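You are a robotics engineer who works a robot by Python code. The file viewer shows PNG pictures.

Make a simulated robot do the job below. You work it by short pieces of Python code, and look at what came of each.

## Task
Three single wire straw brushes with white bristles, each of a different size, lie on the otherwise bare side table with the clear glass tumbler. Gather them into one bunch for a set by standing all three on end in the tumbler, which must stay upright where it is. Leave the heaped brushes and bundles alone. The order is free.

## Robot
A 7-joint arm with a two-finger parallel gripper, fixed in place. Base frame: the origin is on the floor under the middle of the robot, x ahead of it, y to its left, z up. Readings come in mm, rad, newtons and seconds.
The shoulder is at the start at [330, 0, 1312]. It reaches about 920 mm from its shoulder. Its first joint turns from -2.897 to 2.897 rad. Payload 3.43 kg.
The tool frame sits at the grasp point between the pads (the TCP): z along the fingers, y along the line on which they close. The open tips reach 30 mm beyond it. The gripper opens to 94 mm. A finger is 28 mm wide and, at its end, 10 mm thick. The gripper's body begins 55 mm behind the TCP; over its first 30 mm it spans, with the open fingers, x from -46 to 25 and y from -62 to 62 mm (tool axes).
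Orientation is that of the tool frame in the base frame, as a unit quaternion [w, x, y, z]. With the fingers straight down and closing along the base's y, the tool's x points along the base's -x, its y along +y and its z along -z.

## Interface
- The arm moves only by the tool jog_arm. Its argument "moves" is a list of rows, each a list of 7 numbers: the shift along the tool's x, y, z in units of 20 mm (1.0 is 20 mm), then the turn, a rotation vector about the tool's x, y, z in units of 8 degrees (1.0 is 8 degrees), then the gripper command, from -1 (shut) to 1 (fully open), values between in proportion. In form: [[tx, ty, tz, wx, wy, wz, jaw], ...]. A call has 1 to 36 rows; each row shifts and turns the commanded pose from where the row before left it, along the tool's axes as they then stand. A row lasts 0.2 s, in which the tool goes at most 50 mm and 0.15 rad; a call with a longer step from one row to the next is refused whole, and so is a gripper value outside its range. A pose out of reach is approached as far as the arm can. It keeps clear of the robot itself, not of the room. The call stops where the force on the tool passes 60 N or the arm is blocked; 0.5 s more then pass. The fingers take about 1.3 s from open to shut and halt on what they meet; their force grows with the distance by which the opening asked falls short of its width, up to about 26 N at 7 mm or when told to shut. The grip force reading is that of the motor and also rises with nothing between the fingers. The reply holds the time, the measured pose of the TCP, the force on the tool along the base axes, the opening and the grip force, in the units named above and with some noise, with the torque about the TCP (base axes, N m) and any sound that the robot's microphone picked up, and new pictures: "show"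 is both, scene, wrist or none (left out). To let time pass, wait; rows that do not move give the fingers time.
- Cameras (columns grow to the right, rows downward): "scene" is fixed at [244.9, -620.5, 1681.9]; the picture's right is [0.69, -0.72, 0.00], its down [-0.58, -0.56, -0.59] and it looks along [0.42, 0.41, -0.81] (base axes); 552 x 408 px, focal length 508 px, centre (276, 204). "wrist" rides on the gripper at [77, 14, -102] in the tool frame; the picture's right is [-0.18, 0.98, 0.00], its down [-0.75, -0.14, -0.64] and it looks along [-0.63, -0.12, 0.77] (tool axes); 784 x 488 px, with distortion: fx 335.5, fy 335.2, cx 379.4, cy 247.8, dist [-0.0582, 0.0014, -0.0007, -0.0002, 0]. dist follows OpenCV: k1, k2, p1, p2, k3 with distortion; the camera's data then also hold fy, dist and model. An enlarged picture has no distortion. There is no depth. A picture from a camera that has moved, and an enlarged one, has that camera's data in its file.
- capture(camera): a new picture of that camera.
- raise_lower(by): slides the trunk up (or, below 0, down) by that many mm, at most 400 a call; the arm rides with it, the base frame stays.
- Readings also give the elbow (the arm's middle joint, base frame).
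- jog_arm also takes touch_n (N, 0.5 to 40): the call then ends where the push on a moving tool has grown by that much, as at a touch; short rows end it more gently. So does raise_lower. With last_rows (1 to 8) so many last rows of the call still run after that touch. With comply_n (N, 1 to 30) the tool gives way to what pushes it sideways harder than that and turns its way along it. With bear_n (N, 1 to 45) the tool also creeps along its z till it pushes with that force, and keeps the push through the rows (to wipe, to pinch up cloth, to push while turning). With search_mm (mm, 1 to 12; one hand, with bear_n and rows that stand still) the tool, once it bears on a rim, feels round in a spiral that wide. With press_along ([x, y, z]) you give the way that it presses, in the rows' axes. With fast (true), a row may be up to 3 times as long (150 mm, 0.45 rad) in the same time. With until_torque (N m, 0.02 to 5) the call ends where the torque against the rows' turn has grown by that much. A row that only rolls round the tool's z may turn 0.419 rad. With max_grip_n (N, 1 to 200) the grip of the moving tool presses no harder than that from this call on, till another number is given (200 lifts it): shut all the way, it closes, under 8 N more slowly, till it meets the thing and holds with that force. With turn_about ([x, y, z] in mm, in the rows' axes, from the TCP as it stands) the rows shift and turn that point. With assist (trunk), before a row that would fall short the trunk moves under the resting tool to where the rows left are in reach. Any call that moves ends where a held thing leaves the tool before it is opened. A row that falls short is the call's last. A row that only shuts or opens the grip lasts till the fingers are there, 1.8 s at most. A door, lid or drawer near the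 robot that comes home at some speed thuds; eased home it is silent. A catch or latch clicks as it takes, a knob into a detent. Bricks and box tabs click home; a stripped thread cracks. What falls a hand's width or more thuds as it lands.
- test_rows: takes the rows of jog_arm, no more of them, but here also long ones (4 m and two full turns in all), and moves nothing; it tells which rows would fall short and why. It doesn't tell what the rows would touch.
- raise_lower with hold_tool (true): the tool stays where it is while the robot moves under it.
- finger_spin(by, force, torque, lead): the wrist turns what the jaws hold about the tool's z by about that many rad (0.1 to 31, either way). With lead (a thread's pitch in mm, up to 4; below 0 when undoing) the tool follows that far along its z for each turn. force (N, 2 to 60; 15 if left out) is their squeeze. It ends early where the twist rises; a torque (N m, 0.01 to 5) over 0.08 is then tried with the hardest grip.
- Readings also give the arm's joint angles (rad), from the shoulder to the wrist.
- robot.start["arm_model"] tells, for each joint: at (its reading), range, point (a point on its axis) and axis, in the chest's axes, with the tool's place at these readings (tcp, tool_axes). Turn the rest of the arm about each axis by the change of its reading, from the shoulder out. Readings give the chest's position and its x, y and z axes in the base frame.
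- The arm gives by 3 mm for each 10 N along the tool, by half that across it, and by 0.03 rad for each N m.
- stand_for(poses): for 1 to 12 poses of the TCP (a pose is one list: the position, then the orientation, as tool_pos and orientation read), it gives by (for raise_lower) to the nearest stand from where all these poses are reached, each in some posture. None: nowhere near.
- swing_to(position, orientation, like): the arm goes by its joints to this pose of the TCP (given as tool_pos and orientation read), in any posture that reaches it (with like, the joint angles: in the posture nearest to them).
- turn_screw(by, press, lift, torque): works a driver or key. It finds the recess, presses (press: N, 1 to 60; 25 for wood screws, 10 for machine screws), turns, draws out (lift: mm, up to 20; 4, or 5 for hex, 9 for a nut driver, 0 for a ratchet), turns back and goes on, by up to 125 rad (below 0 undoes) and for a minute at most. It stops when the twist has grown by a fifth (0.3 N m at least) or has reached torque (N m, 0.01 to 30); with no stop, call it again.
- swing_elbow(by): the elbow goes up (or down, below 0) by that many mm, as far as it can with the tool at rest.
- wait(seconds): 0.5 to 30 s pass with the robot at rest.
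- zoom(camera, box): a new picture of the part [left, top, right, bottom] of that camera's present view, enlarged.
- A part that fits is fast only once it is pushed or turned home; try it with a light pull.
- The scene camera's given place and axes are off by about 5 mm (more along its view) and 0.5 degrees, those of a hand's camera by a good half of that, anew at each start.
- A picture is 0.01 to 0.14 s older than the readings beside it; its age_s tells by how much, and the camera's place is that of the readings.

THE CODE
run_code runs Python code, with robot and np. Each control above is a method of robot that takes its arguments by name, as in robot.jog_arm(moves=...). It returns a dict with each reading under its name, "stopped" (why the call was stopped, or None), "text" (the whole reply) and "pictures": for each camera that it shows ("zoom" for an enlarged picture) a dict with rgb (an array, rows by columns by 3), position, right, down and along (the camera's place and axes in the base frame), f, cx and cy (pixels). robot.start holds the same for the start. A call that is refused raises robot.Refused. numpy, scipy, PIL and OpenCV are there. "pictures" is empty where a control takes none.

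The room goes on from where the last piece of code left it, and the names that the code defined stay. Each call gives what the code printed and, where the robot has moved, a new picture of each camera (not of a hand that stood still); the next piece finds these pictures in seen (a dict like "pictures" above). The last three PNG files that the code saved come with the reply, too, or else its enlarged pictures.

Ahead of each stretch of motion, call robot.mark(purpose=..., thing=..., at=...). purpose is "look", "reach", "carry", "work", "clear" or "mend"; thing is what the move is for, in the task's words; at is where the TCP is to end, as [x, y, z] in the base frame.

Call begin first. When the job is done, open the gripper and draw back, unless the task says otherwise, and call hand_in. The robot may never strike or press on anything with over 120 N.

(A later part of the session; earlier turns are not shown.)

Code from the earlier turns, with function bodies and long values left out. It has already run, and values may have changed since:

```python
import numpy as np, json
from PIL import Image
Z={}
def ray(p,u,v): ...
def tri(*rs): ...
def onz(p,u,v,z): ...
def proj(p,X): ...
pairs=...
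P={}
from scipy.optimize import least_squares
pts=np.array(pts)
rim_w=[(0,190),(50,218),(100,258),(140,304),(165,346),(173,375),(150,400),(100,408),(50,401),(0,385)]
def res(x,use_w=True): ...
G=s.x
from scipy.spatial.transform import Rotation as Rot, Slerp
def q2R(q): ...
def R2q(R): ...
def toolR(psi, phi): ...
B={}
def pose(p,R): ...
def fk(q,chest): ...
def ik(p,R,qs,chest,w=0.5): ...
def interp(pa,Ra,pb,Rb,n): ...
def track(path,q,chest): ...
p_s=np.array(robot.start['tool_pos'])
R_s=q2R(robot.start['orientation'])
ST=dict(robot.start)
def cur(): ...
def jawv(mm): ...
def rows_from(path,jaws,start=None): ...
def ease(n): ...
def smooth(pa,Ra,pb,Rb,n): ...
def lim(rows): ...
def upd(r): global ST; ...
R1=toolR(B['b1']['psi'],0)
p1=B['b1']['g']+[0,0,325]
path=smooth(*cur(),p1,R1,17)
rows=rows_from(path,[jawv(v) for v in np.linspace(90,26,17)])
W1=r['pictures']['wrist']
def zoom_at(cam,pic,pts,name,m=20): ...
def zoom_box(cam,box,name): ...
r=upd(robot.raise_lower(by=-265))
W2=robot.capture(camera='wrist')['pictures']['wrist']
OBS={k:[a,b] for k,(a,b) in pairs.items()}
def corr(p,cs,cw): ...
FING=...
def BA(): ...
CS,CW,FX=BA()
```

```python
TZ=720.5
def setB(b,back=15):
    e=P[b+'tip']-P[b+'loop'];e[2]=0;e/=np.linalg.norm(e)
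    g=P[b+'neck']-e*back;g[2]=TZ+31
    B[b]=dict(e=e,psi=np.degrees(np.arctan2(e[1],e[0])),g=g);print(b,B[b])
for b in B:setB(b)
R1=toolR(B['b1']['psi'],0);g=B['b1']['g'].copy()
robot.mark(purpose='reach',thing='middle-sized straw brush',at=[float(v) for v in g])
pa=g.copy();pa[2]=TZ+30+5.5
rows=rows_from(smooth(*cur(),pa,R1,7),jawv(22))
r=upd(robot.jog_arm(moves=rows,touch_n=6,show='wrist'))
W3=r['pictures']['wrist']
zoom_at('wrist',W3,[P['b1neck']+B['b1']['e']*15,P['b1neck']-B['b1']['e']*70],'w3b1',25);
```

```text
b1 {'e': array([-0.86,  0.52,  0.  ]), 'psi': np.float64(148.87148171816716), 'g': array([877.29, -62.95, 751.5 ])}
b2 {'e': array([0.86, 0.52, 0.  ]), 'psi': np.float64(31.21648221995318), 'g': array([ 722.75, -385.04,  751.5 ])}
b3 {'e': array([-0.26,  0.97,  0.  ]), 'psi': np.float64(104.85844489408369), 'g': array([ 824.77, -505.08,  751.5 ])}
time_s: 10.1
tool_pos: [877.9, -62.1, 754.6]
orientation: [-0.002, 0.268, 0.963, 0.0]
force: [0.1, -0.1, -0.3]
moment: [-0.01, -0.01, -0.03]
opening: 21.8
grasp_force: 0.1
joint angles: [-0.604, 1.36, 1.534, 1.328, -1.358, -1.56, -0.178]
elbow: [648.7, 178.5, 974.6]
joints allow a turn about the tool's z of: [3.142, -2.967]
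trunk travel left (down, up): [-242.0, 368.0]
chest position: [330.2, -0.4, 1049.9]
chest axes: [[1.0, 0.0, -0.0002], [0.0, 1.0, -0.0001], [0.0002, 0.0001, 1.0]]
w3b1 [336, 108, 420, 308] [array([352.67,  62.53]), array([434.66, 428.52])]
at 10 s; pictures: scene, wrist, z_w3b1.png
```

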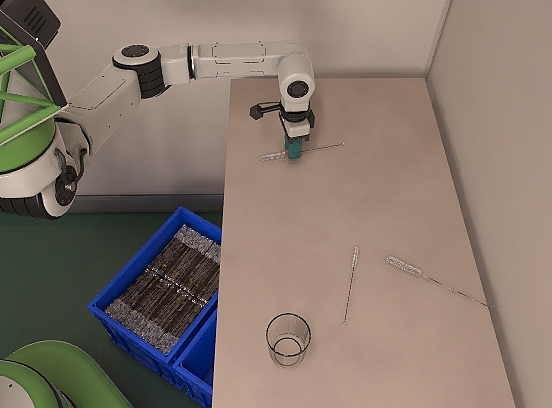

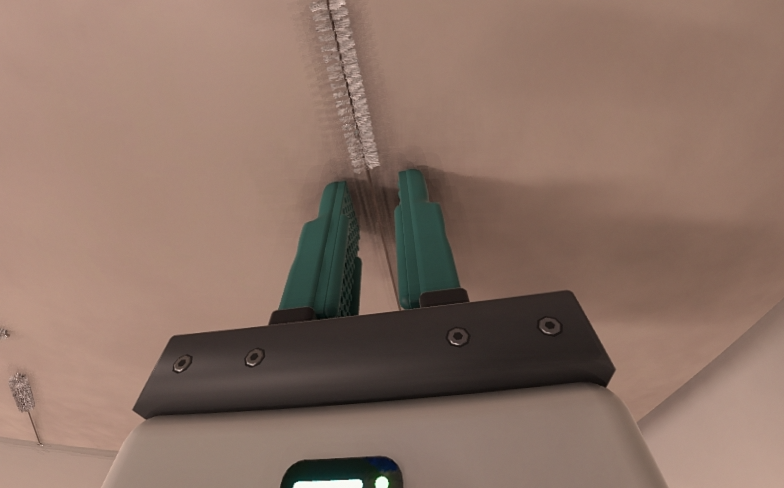

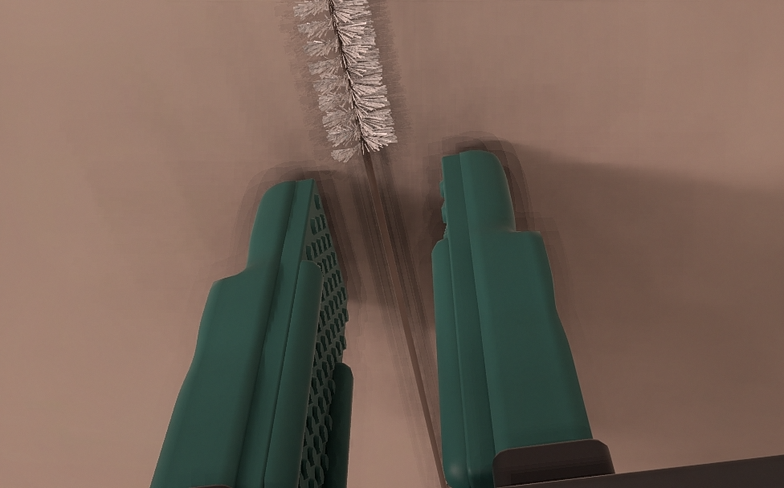

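```python
j=jawv(22)
rows=[[0,-0.01,0.045,0,0,0,j]]*5+[[0,0,0.045,0,0,0,j]]*4
r=upd(robot.jog_arm(moves=rows,touch_n=2.0))
```

```text
time_s: 12.4
tool_pos: [878.3, -62.4, 748.6]
orientation: [-0.002, 0.268, 0.963, 0.0]
force: [-0.5, 0.2, 1.4]
moment: [-0.03, -0.02, 0.0]
opening: 21.8
grasp_force: 0.0
joint angles: [-0.602, 1.351, 1.536, 1.326, -1.351, -1.555, -0.18]
elbow: [650.4, 177.5, 970.4]
joints allow a turn about the tool's z of: [3.142, -2.967]
trunk travel left (down, up): [-244.0, 366.0]
chest position: [330.1, -0.4, 1049.9]
chest axes: [[1.0, 0.0, -0.0002], [0.0, 1.0, -0.0001], [0.0002, 0.0001, 1.0]]
stopped in row 9: the force on the tool changed by as much as was asked; the commanded pose now lies on the row's line, as far along as the tool got
at 12 s; pictures: scene, wrist
```

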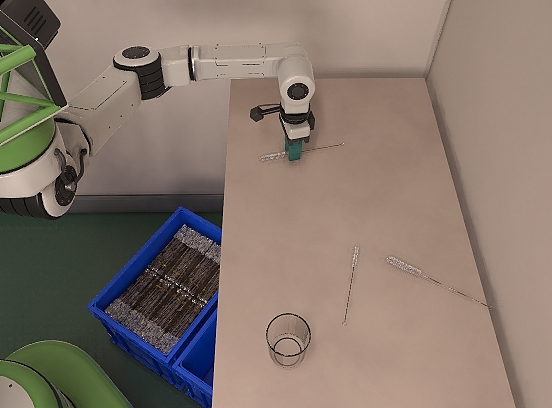

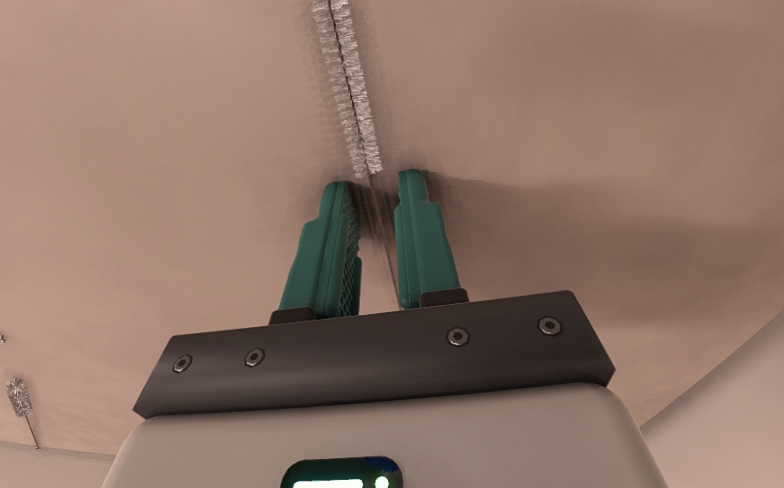

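```python
ZT=748.7
rows=[[0,0,-0.05,0,0,0,jawv(16)],[0,0,0,0,0,0,-1]]
r=upd(robot.jog_arm(moves=rows,show='wrist'))
W4=r['pictures']['wrist']
zoom_box('wrist',[310,130,440,260],'w4');
```

```text
time_s: 13.3
tool_pos: [876.4, -63.0, 751.8]
orientation: [-0.002, 0.268, 0.963, 0.0]
force: [0.2, 0.4, -0.2]
moment: [0.0, -0.01, 0.01]
opening: 0.2
grasp_force: 26.2
joint angles: [-0.602, 1.353, 1.534, 1.326, -1.351, -1.557, -0.178]
elbow: [647.7, 175.4, 972.4]
joints allow a turn about the tool's z of: [3.142, -2.967]
trunk travel left (down, up): [-244.0, 366.0]
chest position: [330.2, -0.4, 1049.9]
chest axes: [[1.0, 0.0, -0.0002], [0.0, 1.0, -0.0001], [0.0002, 0.0001, 1.0]]
at 13 s; pictures: scene, wrist, z_w4.png
```

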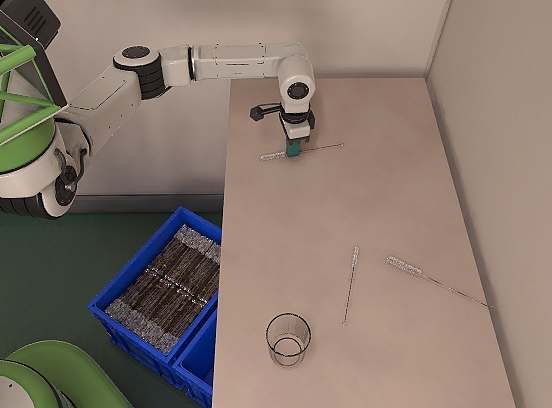

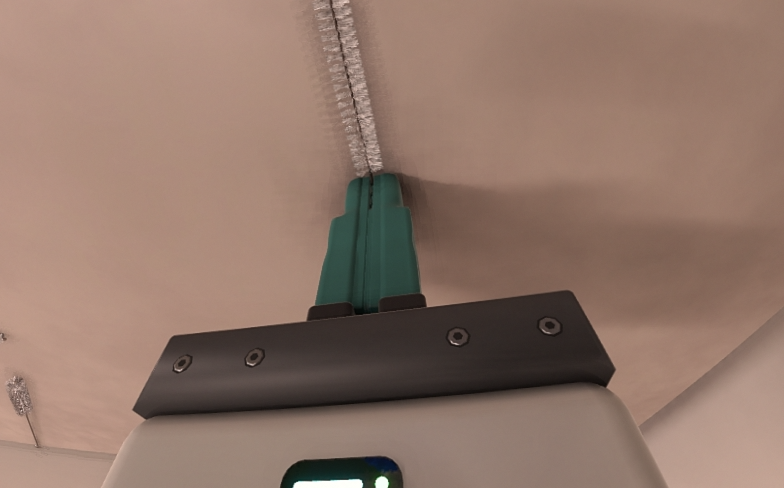

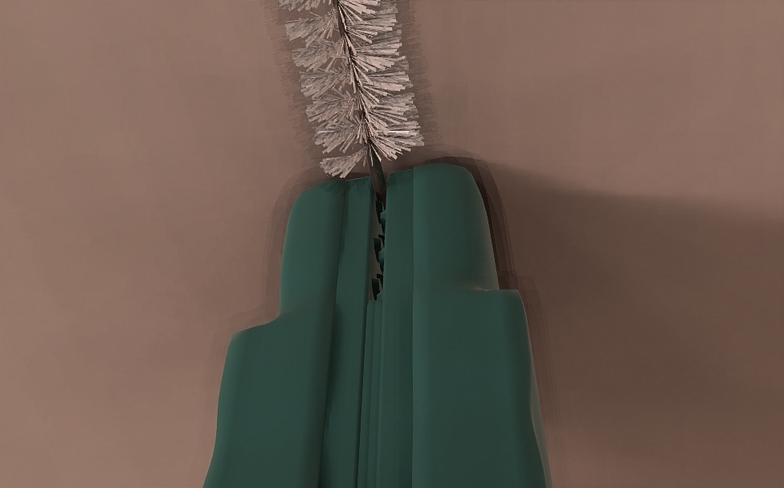

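```python
Gs=corr(Z['glass'],CS,CW);Gw=corr(Z['wglass'],CS,CW)
def res(x):
    r=[]
    for p,L in((Gs,pts),(Gw,rim_w)):
        for u,v in L:
            X=onz(p,u,v,x[2]);r.append(np.hypot(*(X[:2]-x[:2]))-x[3])
    return r
s=least_squares(res,G);G=s.x;print(G,np.round(s.fun[-10:],1))
# other circles of the tumbler (coaxial): fit height and radius
def circ(Ls,Lw):
    def f(x): return [np.hypot(*(onz(p,u,v,x[0])[:2]-G[:2]))-x[1] for p,L in((Gs,Ls),(Gw,Lw)) for u,v in L]
    s=least_squares(f,[725,30]);return s.x,np.round(s.fun,1)
print('inner floor edge',circ([(265,197),(220,206),(310,207),(181,255),(350,258)],[(124,140),(150,205),(200,246),(260,273),(310,281)]))
print('dark ring',circ([(265,220),(197,275),(333,277),(262,360)],[(161,145),(205,113),(341,240),(305,260),(220,235),(290,160)]))
print('foot',circ([(262,381),(200,360),(325,360)],[(381,245),(190,82),(350,160)]))
c=robot.capture(camera='scene');print(c.keys(),c['text'])
def uvec(psi): return np.array([np.cos(np.radians(psi)),np.sin(np.radians(psi)),0])
def trap(n,a=0.22):
    t=(np.arange(n)+0.5)/n;v=np.minimum(1,np.minimum(np.sin(np.minimum(t/a,1)*np.pi/2),np.sin(np.minimum((1-t)/a,1)*np.pi/2)));return np.cumsum(v)/v.sum()
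def sstep(x): x=np.clip(x,0,1);return x*x*(3-2*x)
def place_pose(foot_t,psi,phi,along,lat,z):
    R=toolR(psi,phi);F=np.array([G[0],G[1],z])+uvec(psi)*along+uvec(psi+90)*lat
    return F-R@foot_t,R
def carry(pa,psia,phia,pb,psib,phib,n,lift=25,nl=3):
    # tip-centred flowing path: rise first, then swing over, turning on the way
    path=[]
    for k in range(1,nl+1): path.append((pa+[0,0,lift*(k/nl)**2],toolR(psia,phia)))
    p0=pa+[0,0,lift]
    for t in trap(n-nl):
        p=p0+(pb-p0)*t;p[2]=p0[2]+(pb[2]-p0[2])*(1-(1-t)**2.5)
        path.append((p,toolR(psia+(psib-psia)*t,phia+(phib-phia)*sstep((t-0.15)/0.85))))
    return path
foot1=np.array([-141,0,32.]);PSI=-35
pb,Rb=place_pose(foot1,PSI,60,-14,0,G[2]+25);print(pb)
pa=np.array([877.3,-62.7,750.8])
path=carry(pa,B['b1']['psi'],0,pb,PSI,60,36)
rows=rows_from(path,-1,(pa,R1));print(lim(rows))
print(np.array([p+R@foot1 for p,R in path])[::3])
pf,Rf=place_pose(foot1,PSI,60,-14,0,733)
print(robot.test_rows(moves=rows)['text'])
print(robot.test_rows(moves=rows_from(path[2::3]+[(pf,Rf)],-1,(pa,R1)))['text'])
q,e=track(path,np.array(ST['joint angles']),np.array(ST['chest position']));print(q,e)
```

```text
[ 504.46 -401.77  812.67   40.06] [-0.8 -0.1 -0.1 -0.2  1.   2.5  1.1  0.1  0.6  1.8]
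inner floor edge (array([731.4 ,  32.97]), array([-0. ,  0.6,  1.1, -0.2,  0.9, -2. ,  1.3,  0.5, -1.2, -1. ]))
dark ring (array([727.72,  25.94]), array([-0.7, -0.6,  0.4,  2.4, -2.2, -0.2,  1.4, -0.3,  1.4, -1.6]))
foot (array([718.3 ,  33.59]), array([-0.5,  1.2,  0.4, -0.4, -0.8,  0.1]))
dict_keys(['stopped', 'text', 'taken', 'pictures']) taken
[ 528.04 -418.28  975.78]
(36, np.float64(22.7), np.float64(0.133))
[[ 998.   -135.59  721.58]
 [ 995.72 -138.48  745.74]
 [ 961.7  -177.78  771.87]
 [ 892.56 -240.94  813.47]
 [ 808.71 -294.16  843.96]
 [ 723.94 -326.67  857.06]
 [ 648.86 -339.24  858.21]
 [ 592.47 -339.45  853.13]
 [ 556.65 -339.66  846.66]
 [ 534.25 -350.08  841.58]
 [ 514.31 -371.67  838.63]
 [ 497.07 -389.95  837.71]]
every row is in reach
every row is in reach
[ 0.34  2.03  1.59  2.26 -0.96 -1.71  1.13] 7.936099391717396e-05
at 13 s; pictures: scene, wrist
```

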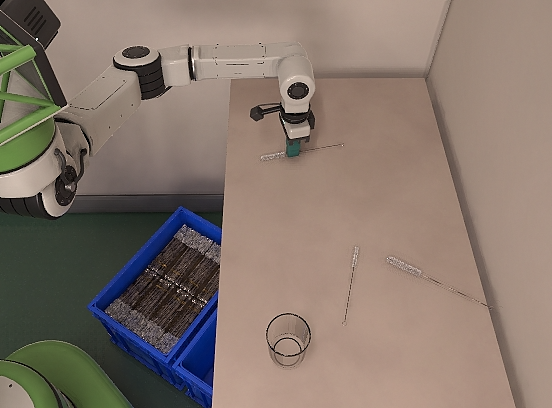

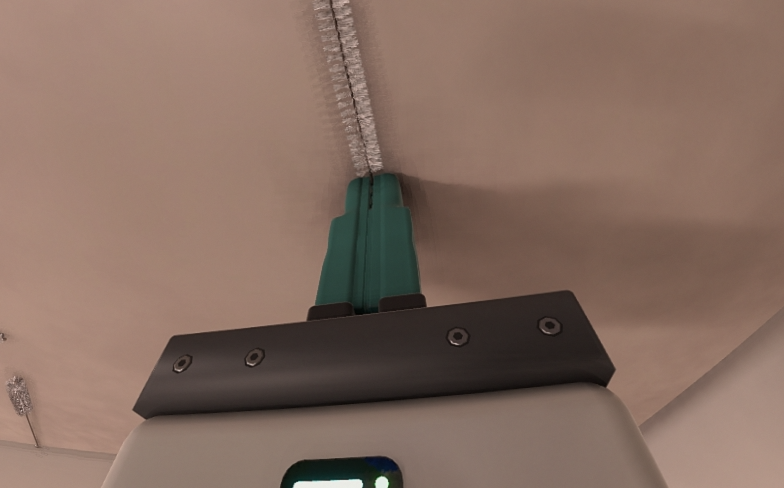

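```python
robot.mark(purpose='carry',thing='middle-sized straw brush',at=[float(v) for v in pf])
r=upd(robot.jog_arm(moves=rows,show='both'))
W5=r['pictures']['wrist'];S5=r['pictures']['scene']
def zs(box,name):
    p=robot.zoom(camera='scene',box=box)['pictures']['zoom'];Z[name]=p;Image.fromarray(p['rgb']).save(f'z_{name}.png');return p
zs([225,235,385,385],'s5');zoom_box('wrist',[310,130,440,260],'w5');
```

```text
time_s: 20.8
tool_pos: [528.5, -419.3, 978.8]
orientation: [0.15, 0.826, -0.262, 0.476]
force: [0.2, -0.3, 0.3]
moment: [-0.01, 0.04, -0.01]
opening: 0.2
grasp_force: 20.5
joint angles: [0.328, 2.007, 1.567, 2.253, -0.956, -1.726, 1.162]
elbow: [638.2, -143.0, 1207.0]
joints allow a turn about the tool's z of: [0.349, -4.363]
trunk travel left (down, up): [-244.0, 366.0]
chest position: [330.5, 0.4, 1049.7]
chest axes: [[1.0, 0.0, -0.0002], [0.0, 1.0, 0.0], [0.0002, 0.0, 1.0]]
at 21 s; pictures: scene, wrist, z_s5.png, z_w5.png
```

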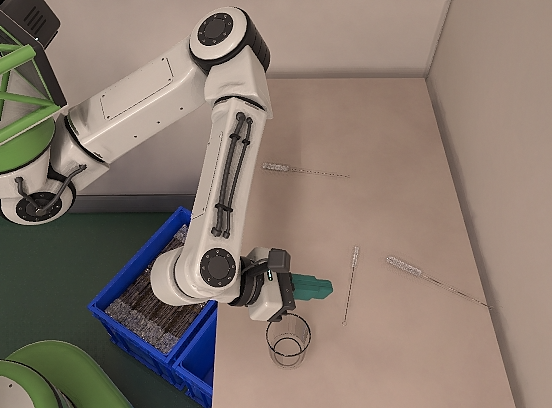

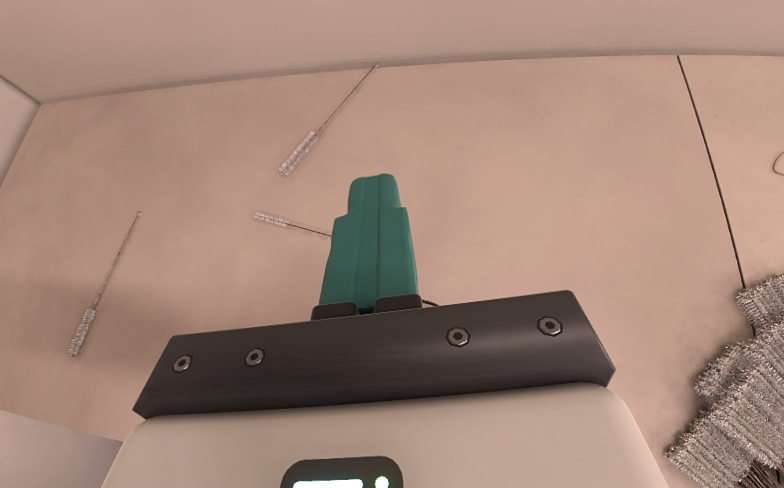

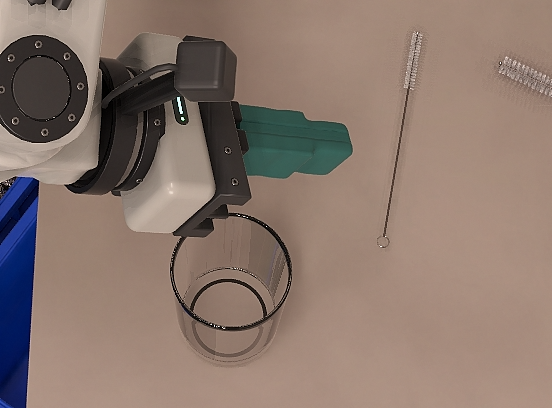

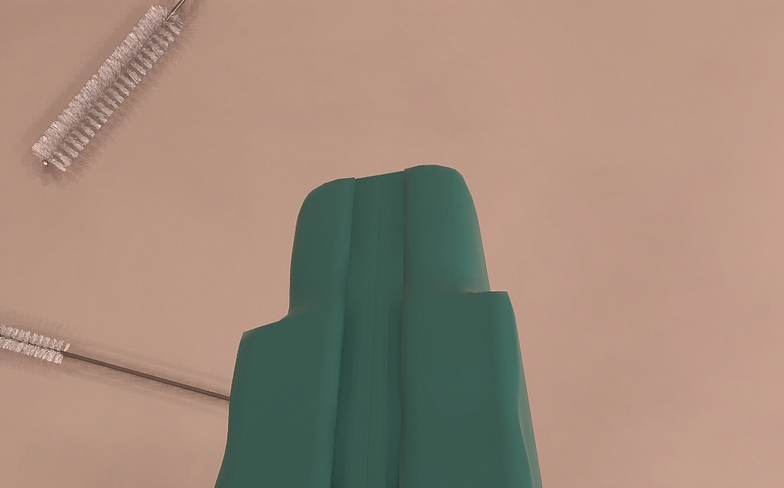

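```python
zoom_box('wrist',[50,195,170,370],'w5b1');zoom_box('wrist',[240,55,400,245],'w5b23');zs([250,135,365,205],'s5b1');
```

```text
at 21 s; pictures: z_w5b1.png, z_w5b23.png, z_s5b1.png
```

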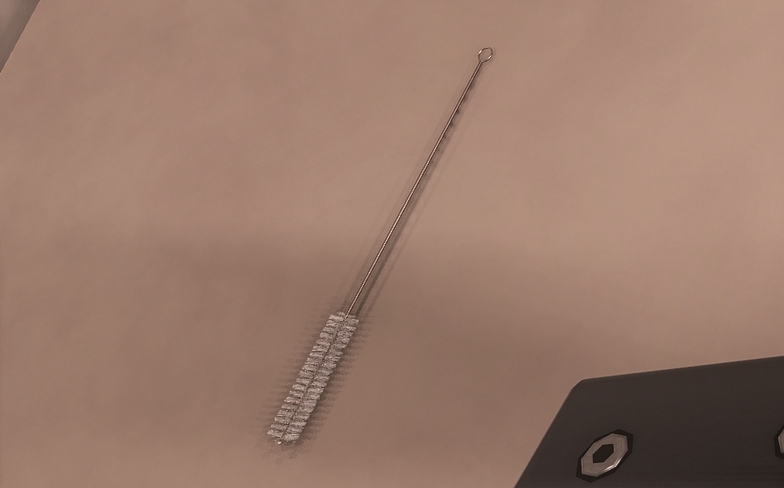

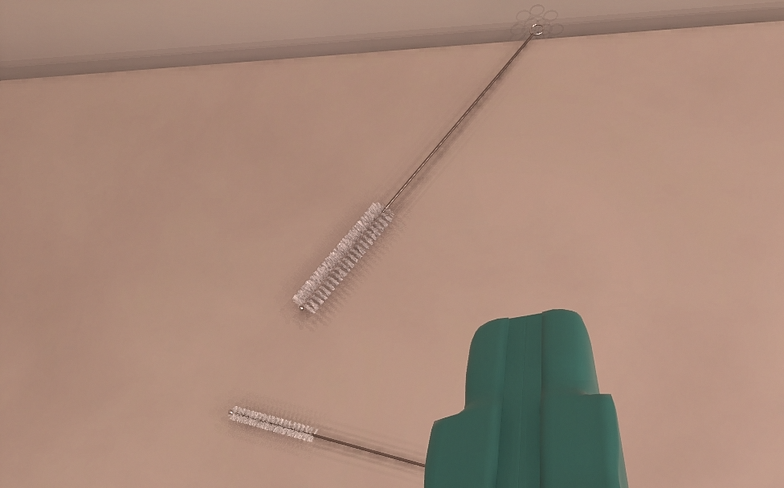

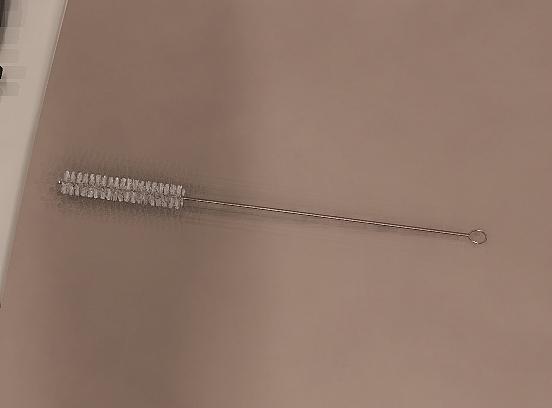

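```python
OBS['b1neck']+=[('w3b1',365,153)]
OBS['b2tip']+=[('w5b23',231,413)];OBS['b2neck']+=[('w5b23',315,435)]
OBS['b3tip']+=[('w5b23',301.5,308)];OBS['b3neck']+=[('w5b23',386,209)];OBS['b3loop']+=[('w5b23',536.5,29.5)]
for k in('tip','neck','loop'):
    OBS['o1'+k]=OBS.pop('b1'+k);P['o1'+k]=P['b1'+k]
OBS['b1tip']=[('w5b1',279,443),('s5b1',59.5,182.5)];OBS['b1neck']=[('w5b1',346,316),('s5b1',185,199)];OBS['b1loop']=[('w5b1',485.5,55),('s5b1',478,237)]
CS,CW,FX=BA()
for b in('o1','b1','b2','b3'): print(b,np.linalg.norm(P[b+'tip']-P[b+'loop']),np.linalg.norm(P[b+'tip']-P[b+'neck']))
# head widths
def width(n,a,b,X): return np.hypot(a[0]-b[0],a[1]-b[1])*((X-Z[n]['position'])@Z[n]['along'])/Z[n]['f']
print(width('b1',(135,199),(139,223),P['o1neck']),width('b2',(206,90),(225,93),P['b2neck']),width('b3',(118,122),(106,148),P['b3neck']))
# wire in tool frame at the grasp (w4)
p=corr(Z['w4'],CS,CW);pt,Rt=Z['w4']['tool']
for uv in((340,10),(370,145),(380,195)):
    o,d=ray(p,*uv);o=Rt.T@(o-pt);d=Rt.T@d;print(uv,o+d*(0-o[1])/d[1],o+d*(10.1-o[0])/d[0],o+d*(25.5-o[2])/d[2])
```

```text
cost 21.824718348822994 110 cs [ 0.4  -2.31  0.72] [-0.12  0.16  0.37] cw [ 2.42  2.07 -1.54] [0.23 0.26 0.08] fing [-2.8  13.68 30.22  0.58] [0.8  0.24 0.67 0.27]
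b2tip [ 779.22 -350.72  722.47] [0.72 0.52 1.49]
b2neck [ 734.74 -377.8   721.46] [0.76 0.69 1.65]
b2loop [ 624.41 -444.07  719.25] [0.61 0.64 1.71]
b3tip [ 801.4  -416.3   725.03] [0.7  0.6  1.55]
b3neck [ 819.82 -490.92  726.15] [0.82 0.9  1.74]
b3loop [ 860.11 -637.7   718.41] [0.77 1.12 1.83]
o1tip [808.06 -21.85 726.82] [1.29 0.67 1.72]
o1neck [863.92 -55.14 726.64] [1.03 0.67 1.71]
o1loop [ 991.48 -132.45  719.66] [1.19 0.73 1.48]
b1tip [799.18 -37.08 721.79] [2.71 3.11 3.5 ]
b1neck [835.02 -90.56 722.54] [3.99 3.68 4.78]
b1loop [ 923.33 -212.16  718.21] [3.12 1.7  3.31]
o1 214.2984142212833 65.02853943717321
b1 214.6635517745922 64.38653370109662
b2 180.80213279779628 52.08772447365295
b3 229.14590166302688 76.86735095558618
12.62644332425713 10.061856463824585 14.210244396016554
(340, 10) [28.29  0.   34.27] [10.1  -6.42 84.92] [31.43  1.11 25.5 ]
(370, 145) [11.96  0.   33.85] [10.1  -0.49 37.73] [15.97  1.06 25.5 ]
(380, 195) [ 5.88  0.   32.65] [10.1   1.02 24.66] [ 9.66  0.92 25.5 ]
at 21 s; pictures: none, as the robot has not moved
```

```python
TZ=719.3
def setB(b,fwd=17):
    e=P[b+'tip']-P[b+'loop'];e[2]=0;e/=np.linalg.norm(e)
    g=P[b+'neck']+e*(fwd-FX[0]);g[2]=TZ+30
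    B[b]=dict(e=e,psi=np.degrees(np.arctan2(e[1],e[0])),g=g);print(b,B[b])
for b in B:setB(b)
def bez(C,t):
    C=[np.array(c,float) for c in C]
    while len(C)>1: C=[a+(b-a)*t for a,b in zip(C[:-1],C[1:])]
    return C[0]
def flow(C,oa,ob,n,t0=0.0,t1=1.0,ts=None):
    ts=ease(n) if ts is None else ts
    out=[]
    for t in ts:
        s=np.clip((t-t0)/(t1-t0),0,1);s=0.6*s+0.4*sstep(s)
        out.append((bez(C,t),toolR(oa[0]+(ob[0]-oa[0])*s,oa[1]+(ob[1]-oa[1])*s)))
    return out
g=B['b2']['g'];pa=g+[0,0,7]
start=(pb,Rb)
path=flow([pb,pb+(pa-pb)*[0.6,0.6,0.1],pa+[0,0,130],pa],(PSI,60),(B['b2']['psi'],0),22,0,0.88)
rows=rows_from(path,[jawv(v) for v in np.minimum(28,np.linspace(6,60,22))],start);print(lim(rows))
t=robot.test_rows(moves=rows)['text'];print(t)
if 'every row' in t:
    robot.mark(purpose='reach',thing='small straw brush',at=[float(v) for v in g])
    r=upd(robot.jog_arm(moves=rows));CMD=path[-1]
    zoom_box('wrist',[300,110,450,290],'w6');
```

```text
b1 {'e': array([-0.58,  0.82,  0.  ]), 'psi': np.float64(125.34184444119569), 'g': array([823.57, -74.4 , 749.3 ])}
b2 {'e': array([0.86, 0.52, 0.  ]), 'psi': np.float64(31.08893619839705), 'g': array([ 751.7 , -367.58,  749.3 ])}
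b3 {'e': array([-0.26,  0.97,  0.  ]), 'psi': np.float64(104.85210535848249), 'g': array([ 814.75, -471.78,  749.3 ])}
(22, np.float64(23.4), np.float64(0.151))
every row is in reach
time_s: 25.5
tool_pos: [751.8, -367.7, 756.5]
orientation: [-0.001, 0.963, 0.269, -0.003]
force: [0.0, -0.5, -0.6]
moment: [0.0, 0.03, -0.02]
opening: 27.8
grasp_force: 0.1
joint angles: [0.016, 1.426, 1.606, 1.29, -1.449, -1.499, 1.285]
elbow: [695.4, -41.0, 992.0]
joints allow a turn about the tool's z of: [1.571, -4.363]
trunk travel left (down, up): [-244.0, 366.0]
chest position: [331.3, -0.3, 1045.5]
chest axes: [[1.0, 0.0, -0.0003], [0.0, 1.0, 0.0], [0.0003, 0.0, 1.0]]
at 26 s; pictures: scene, wrist, z_w6.png
```

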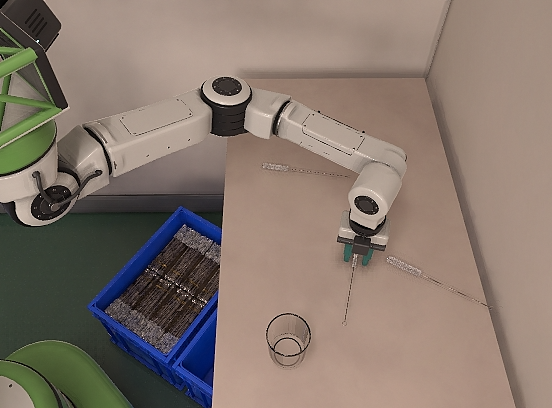

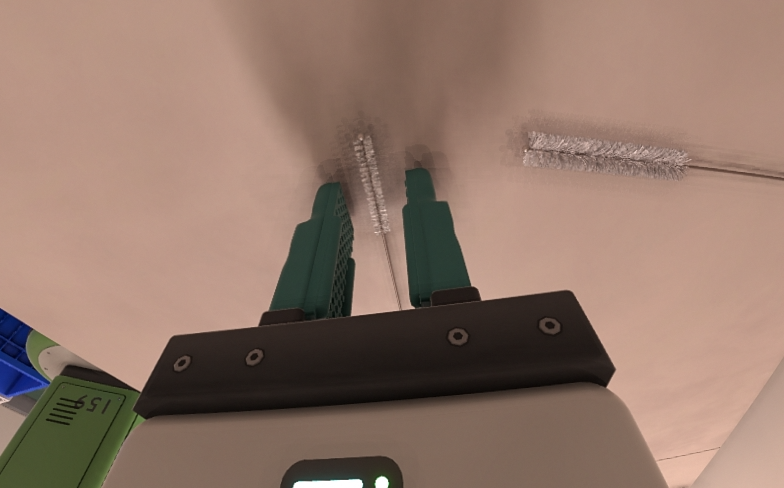

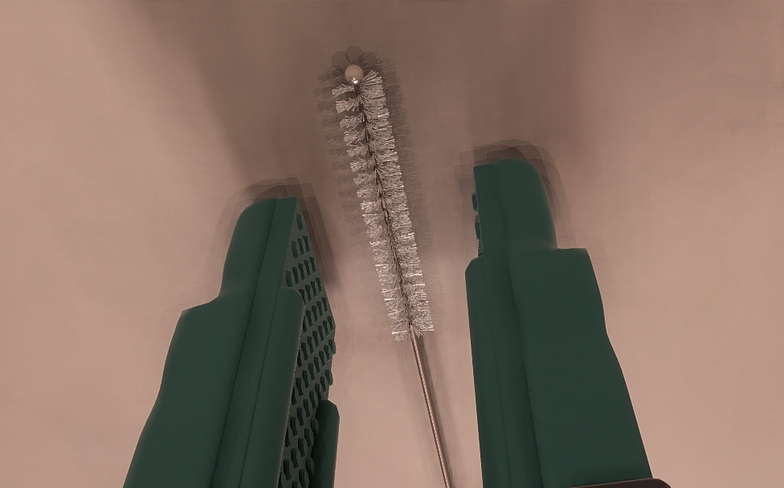

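```python
CAMT=np.array([76.5,14.3,-101.7])
def in_tool(name,uv,z=None,y=None):
    p=Z[name];pt,Rt=p['tool']
    q=corr(p,CS,CW);o,d=ray(q,*uv);o=CAMT+CW[:3];d=Rt.T@d
    return o+d*((z-o[2])/d[2] if z is not None else (y-o[1])/d[1])
for uv in((354,74),(414,335),(447,480)): print(in_tool('w6',uv,z=32.5))
for uv in((297,198),(474,166)): print('finger',in_tool('w6',uv,z=30))
j=jawv(22)
rows=[[0,0,0.1,0,0,0,j]]*2+[[0,0,0.04,0,0,0,j]]*8
r=upd(robot.jog_arm(moves=rows,touch_n=2.0))
```

```text
[28.49 -1.63 32.5 ]
[-22.66  -1.67  32.5 ]
[-62.86  -1.78  32.5 ]
finger [ 10.79 -15.23  30.  ]
finger [11.07 14.36 30.  ]
time_s: 27.5
tool_pos: [752.6, -368.9, 749.0]
orientation: [-0.001, 0.963, 0.268, -0.003]
force: [-0.5, -0.7, 2.1]
moment: [-0.04, 0.02, -0.04]
opening: 21.8
grasp_force: 0.1
joint angles: [0.019, 1.415, 1.609, 1.283, -1.438, -1.491, 1.288]
elbow: [695.9, -45.4, 984.6]
joints allow a turn about the tool's z of: [1.571, -4.363]
trunk travel left (down, up): [-241.0, 369.0]
chest position: [331.2, -0.3, 1045.5]
chest axes: [[1.0, 0.0, -0.0002], [0.0, 1.0, 0.0], [0.0002, 0.0, 1.0]]
stopped in row 7: the force on the tool changed by as much as was asked; the commanded pose now lies on the row's line, as far along as the tool got
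at 28 s; pictures: scene, wrist
```

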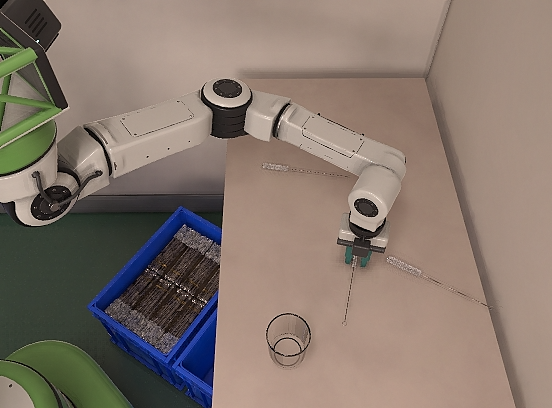

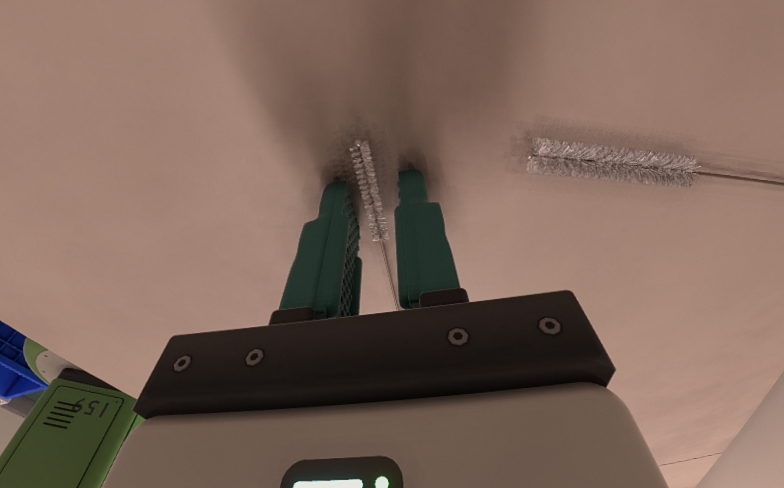

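```python
rows=[[0,-0.05,-0.035,0,0,0,jawv(17)],[0,0,0,0,0,0,-1],[0,0,0,0,0,0,-1]]
r=upd(robot.jog_arm(moves=rows,max_grip_n=7))
zoom_box('wrist',[310,120,440,250],'w7');
```

```text
time_s: 29.2
tool_pos: [751.1, -367.2, 751.1]
orientation: [-0.001, 0.963, 0.268, -0.003]
force: [-0.6, -0.6, -0.2]
mean force: [-0.45, 0.15, 0.22]
moment: [0.01, 0.01, -0.04]
opening: 6.0
grasp_force: 6.7
joint angles: [0.016, 1.415, 1.607, 1.288, -1.438, -1.494, 1.286]
elbow: [693.3, -45.4, 989.0]
joints allow a turn about the tool's z of: [1.571, -4.363]
trunk travel left (down, up): [-241.0, 369.0]
chest position: [331.2, -0.3, 1045.5]
chest axes: [[1.0, 0.0, -0.0002], [0.0, 1.0, 0.0], [0.0002, 0.0, 1.0]]
at 29 s; pictures: scene, wrist, z_w7.png
```

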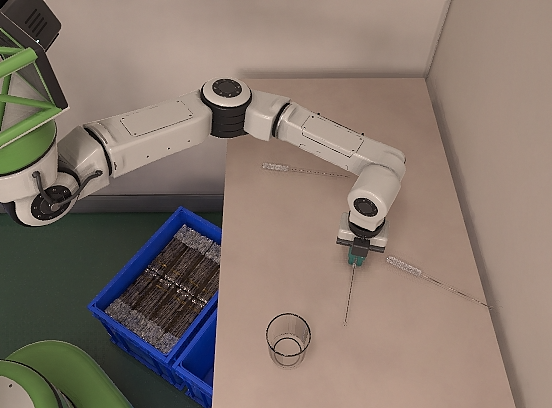

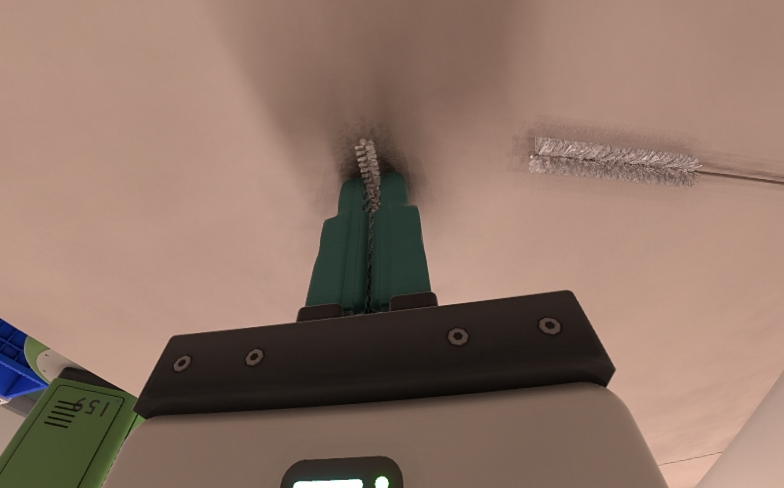

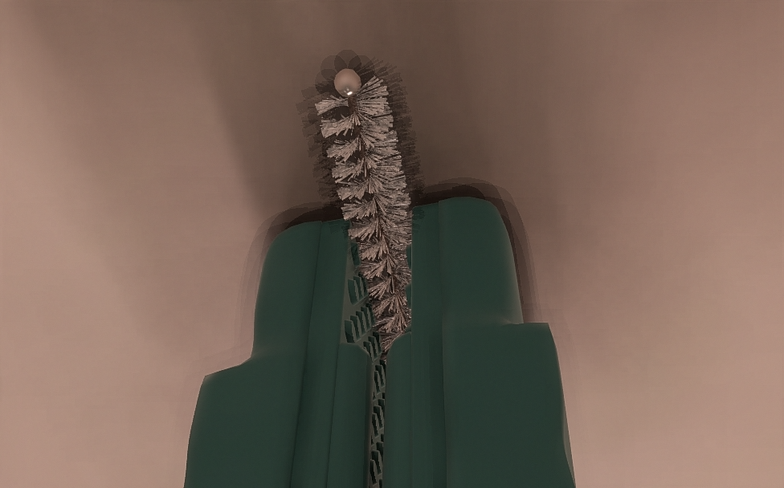

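```python
R2=toolR(B['b2']['psi'],0);pg=np.array([751.5,-367.3,750.2])
foot2=np.array([-157,0,30.])
pf,Rf=place_pose(foot2,PSI,60,-14,0,733)
robot.mark(purpose='carry',thing='small straw brush',at=[float(v) for v in pf])
path=smooth(pg,R2,pg+[0,0,35],R2,5)
r=upd(robot.jog_arm(moves=rows_from(path,-1,(pg,R2))));CMD=path[-1]
zoom_box('wrist',[310,120,440,250],'w8');zs([300,220,420,335],'s8');
```

```text
time_s: 30.6
tool_pos: [750.6, -368.0, 786.2]
orientation: [-0.001, 0.963, 0.268, -0.003]
force: [0.4, -0.2, -0.2]
moment: [0.0, 0.01, 0.0]
opening: 6.8
grasp_force: 0.0
joint angles: [0.01, 1.457, 1.566, 1.312, -1.466, -1.548, 1.274]
elbow: [697.4, -42.9, 1002.1]
joints allow a turn about the tool's z of: [1.571, -4.363]
trunk travel left (down, up): [-241.0, 369.0]
chest position: [331.2, -0.3, 1045.5]
chest axes: [[1.0, 0.0, -0.0002], [0.0, 1.0, 0.0], [0.0002, 0.0, 1.0]]
at 31 s; pictures: scene, wrist, z_w8.png, z_s8.png
```

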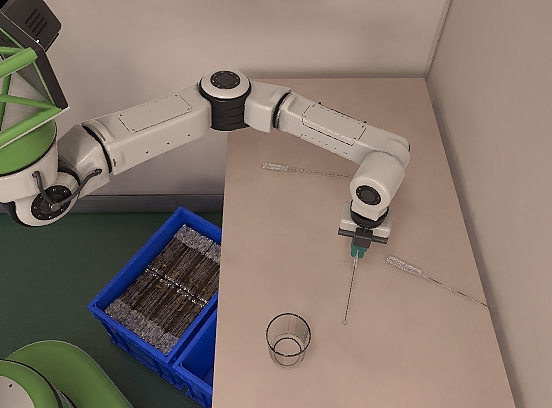

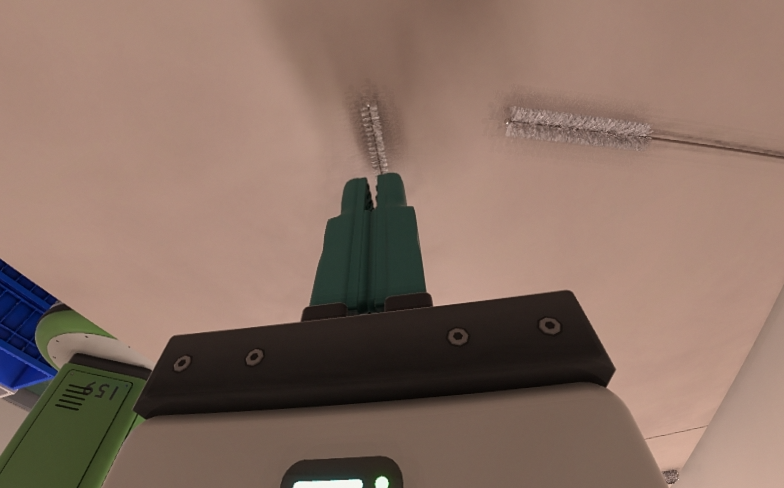

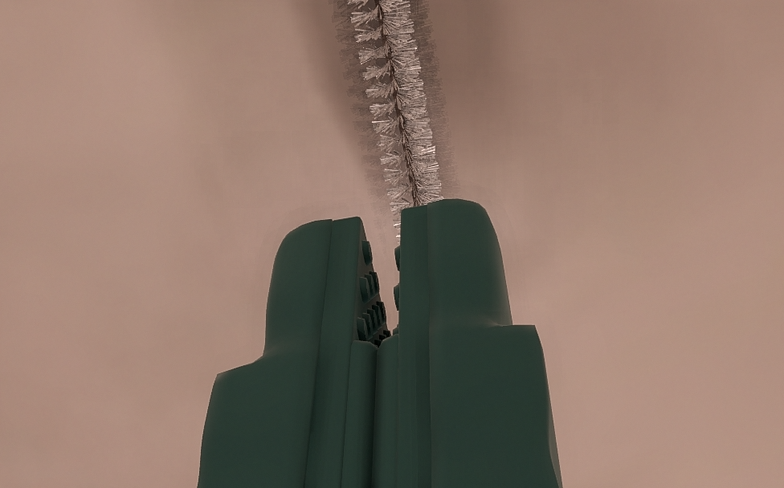

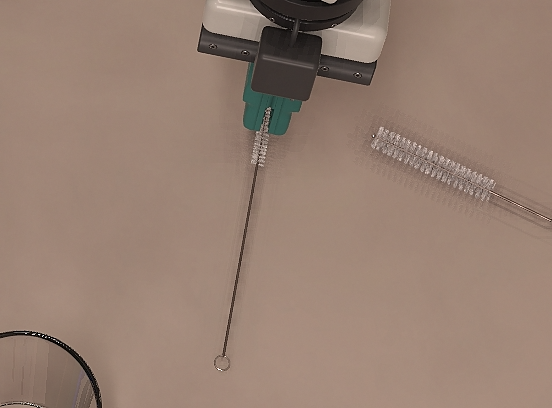

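```python
r=upd(robot.wait(seconds=0.5))
zoom_box('wrist',[330,155,420,225],'w9');zs([335,235,380,272],'s9');
Image.fromarray(Z['w7']['rgb'][150:400,230:540]).resize((1240,1000),Image.LANCZOS).save('w7big.png')
```

```text
time_s: 31.5
tool_pos: [751.0, -368.1, 786.3]
orientation: [-0.001, 0.963, 0.268, -0.003]
force: [-0.9, 0.0, -0.7]
mean force: [0.06, 0.12, 0.07]
moment: [0.01, -0.02, -0.01]
opening: 0.2
grasp_force: 0.0
joint angles: [0.012, 1.456, 1.566, 1.311, -1.466, -1.548, 1.276]
elbow: [697.4, -42.9, 1002.1]
trunk travel left (down, up): [-241.0, 369.0]
chest position: [331.2, -0.3, 1045.5]
chest axes: [[1.0, 0.0, -0.0002], [0.0, 1.0, 0.0], [0.0002, 0.0, 1.0]]
at 32 s; pictures: scene, wrist, z_w9.png, z_s9.png, w7big.png
```

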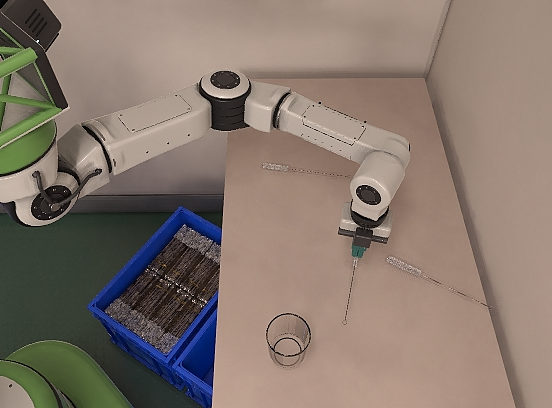

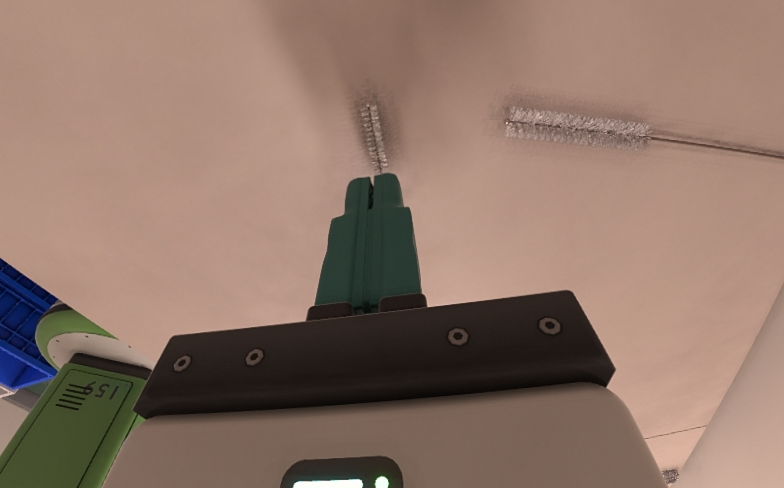

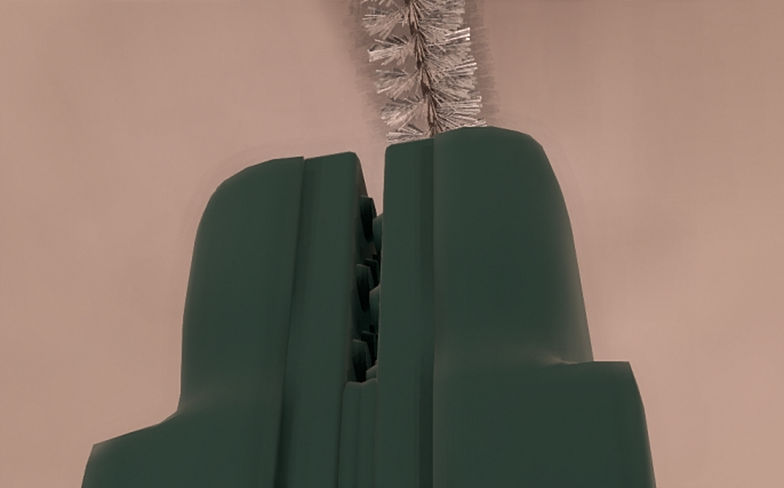

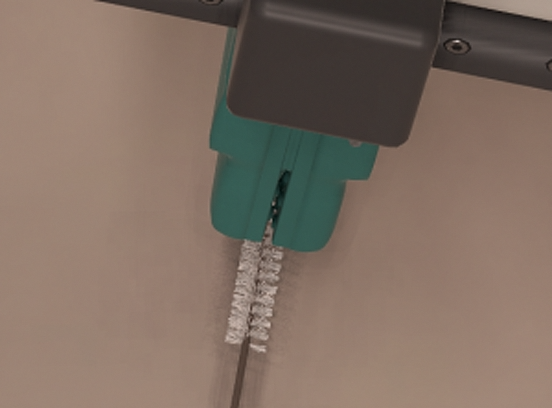

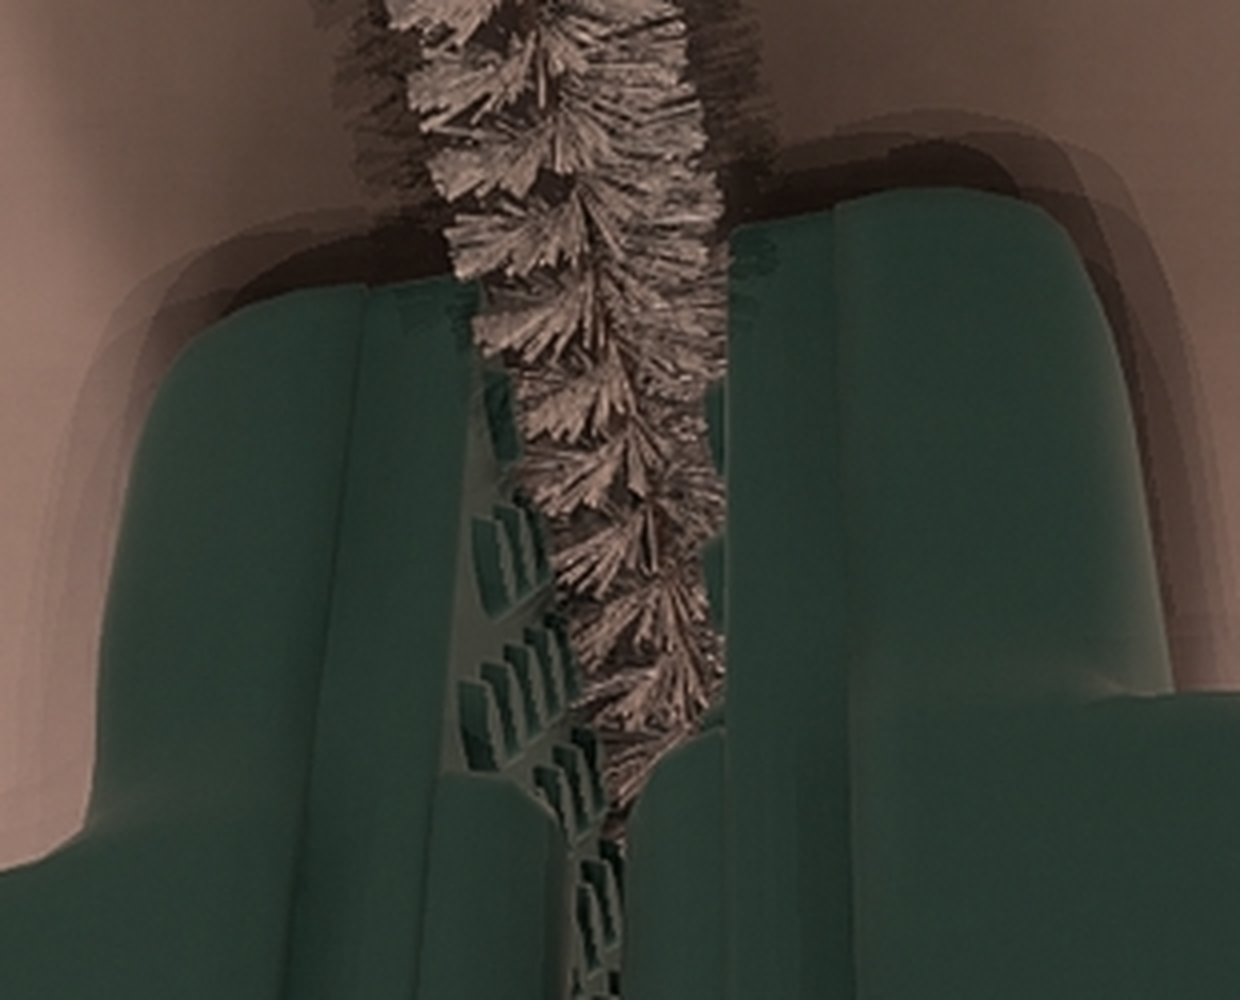

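```python
import os
print(sorted(os.listdir('.')))
zoom_box('wrist',[335,85,415,185],'w9b');zoom_box('wrist',[490,85,670,165],'w9c');zs([320,235,420,335],'s9b');
```

```text
['.link', '.mark', '.new', '.shown', 'now.json', 'o1.png', 'o2.png', 'pics', 'printed.txt', 'w7big.png', 'z_b1.png', 'z_b2.png', 'z_b3.png', 'z_fl.png', 'z_fr.png', 'z_fs.png', 'z_glass.png', 'z_s5.png', 'z_s5b1.png', 'z_s8.png', 'z_s9.png', 'z_w1b1.png', 'z_w1b23.png', 'z_w1f.png', 'z_w2b1.png', 'z_w3b1.png', 'z_w4.png', 'z_w5.png', 'z_w5b1.png', 'z_w5b23.png', 'z_w6.png', 'z_w7.png', 'z_w8.png', 'z_w9.png', 'z_wb1.png', 'z_wb2.png', 'z_wglass.png']
at 32 s; pictures: z_w9b.png, z_w9c.png, z_s9b.png
```

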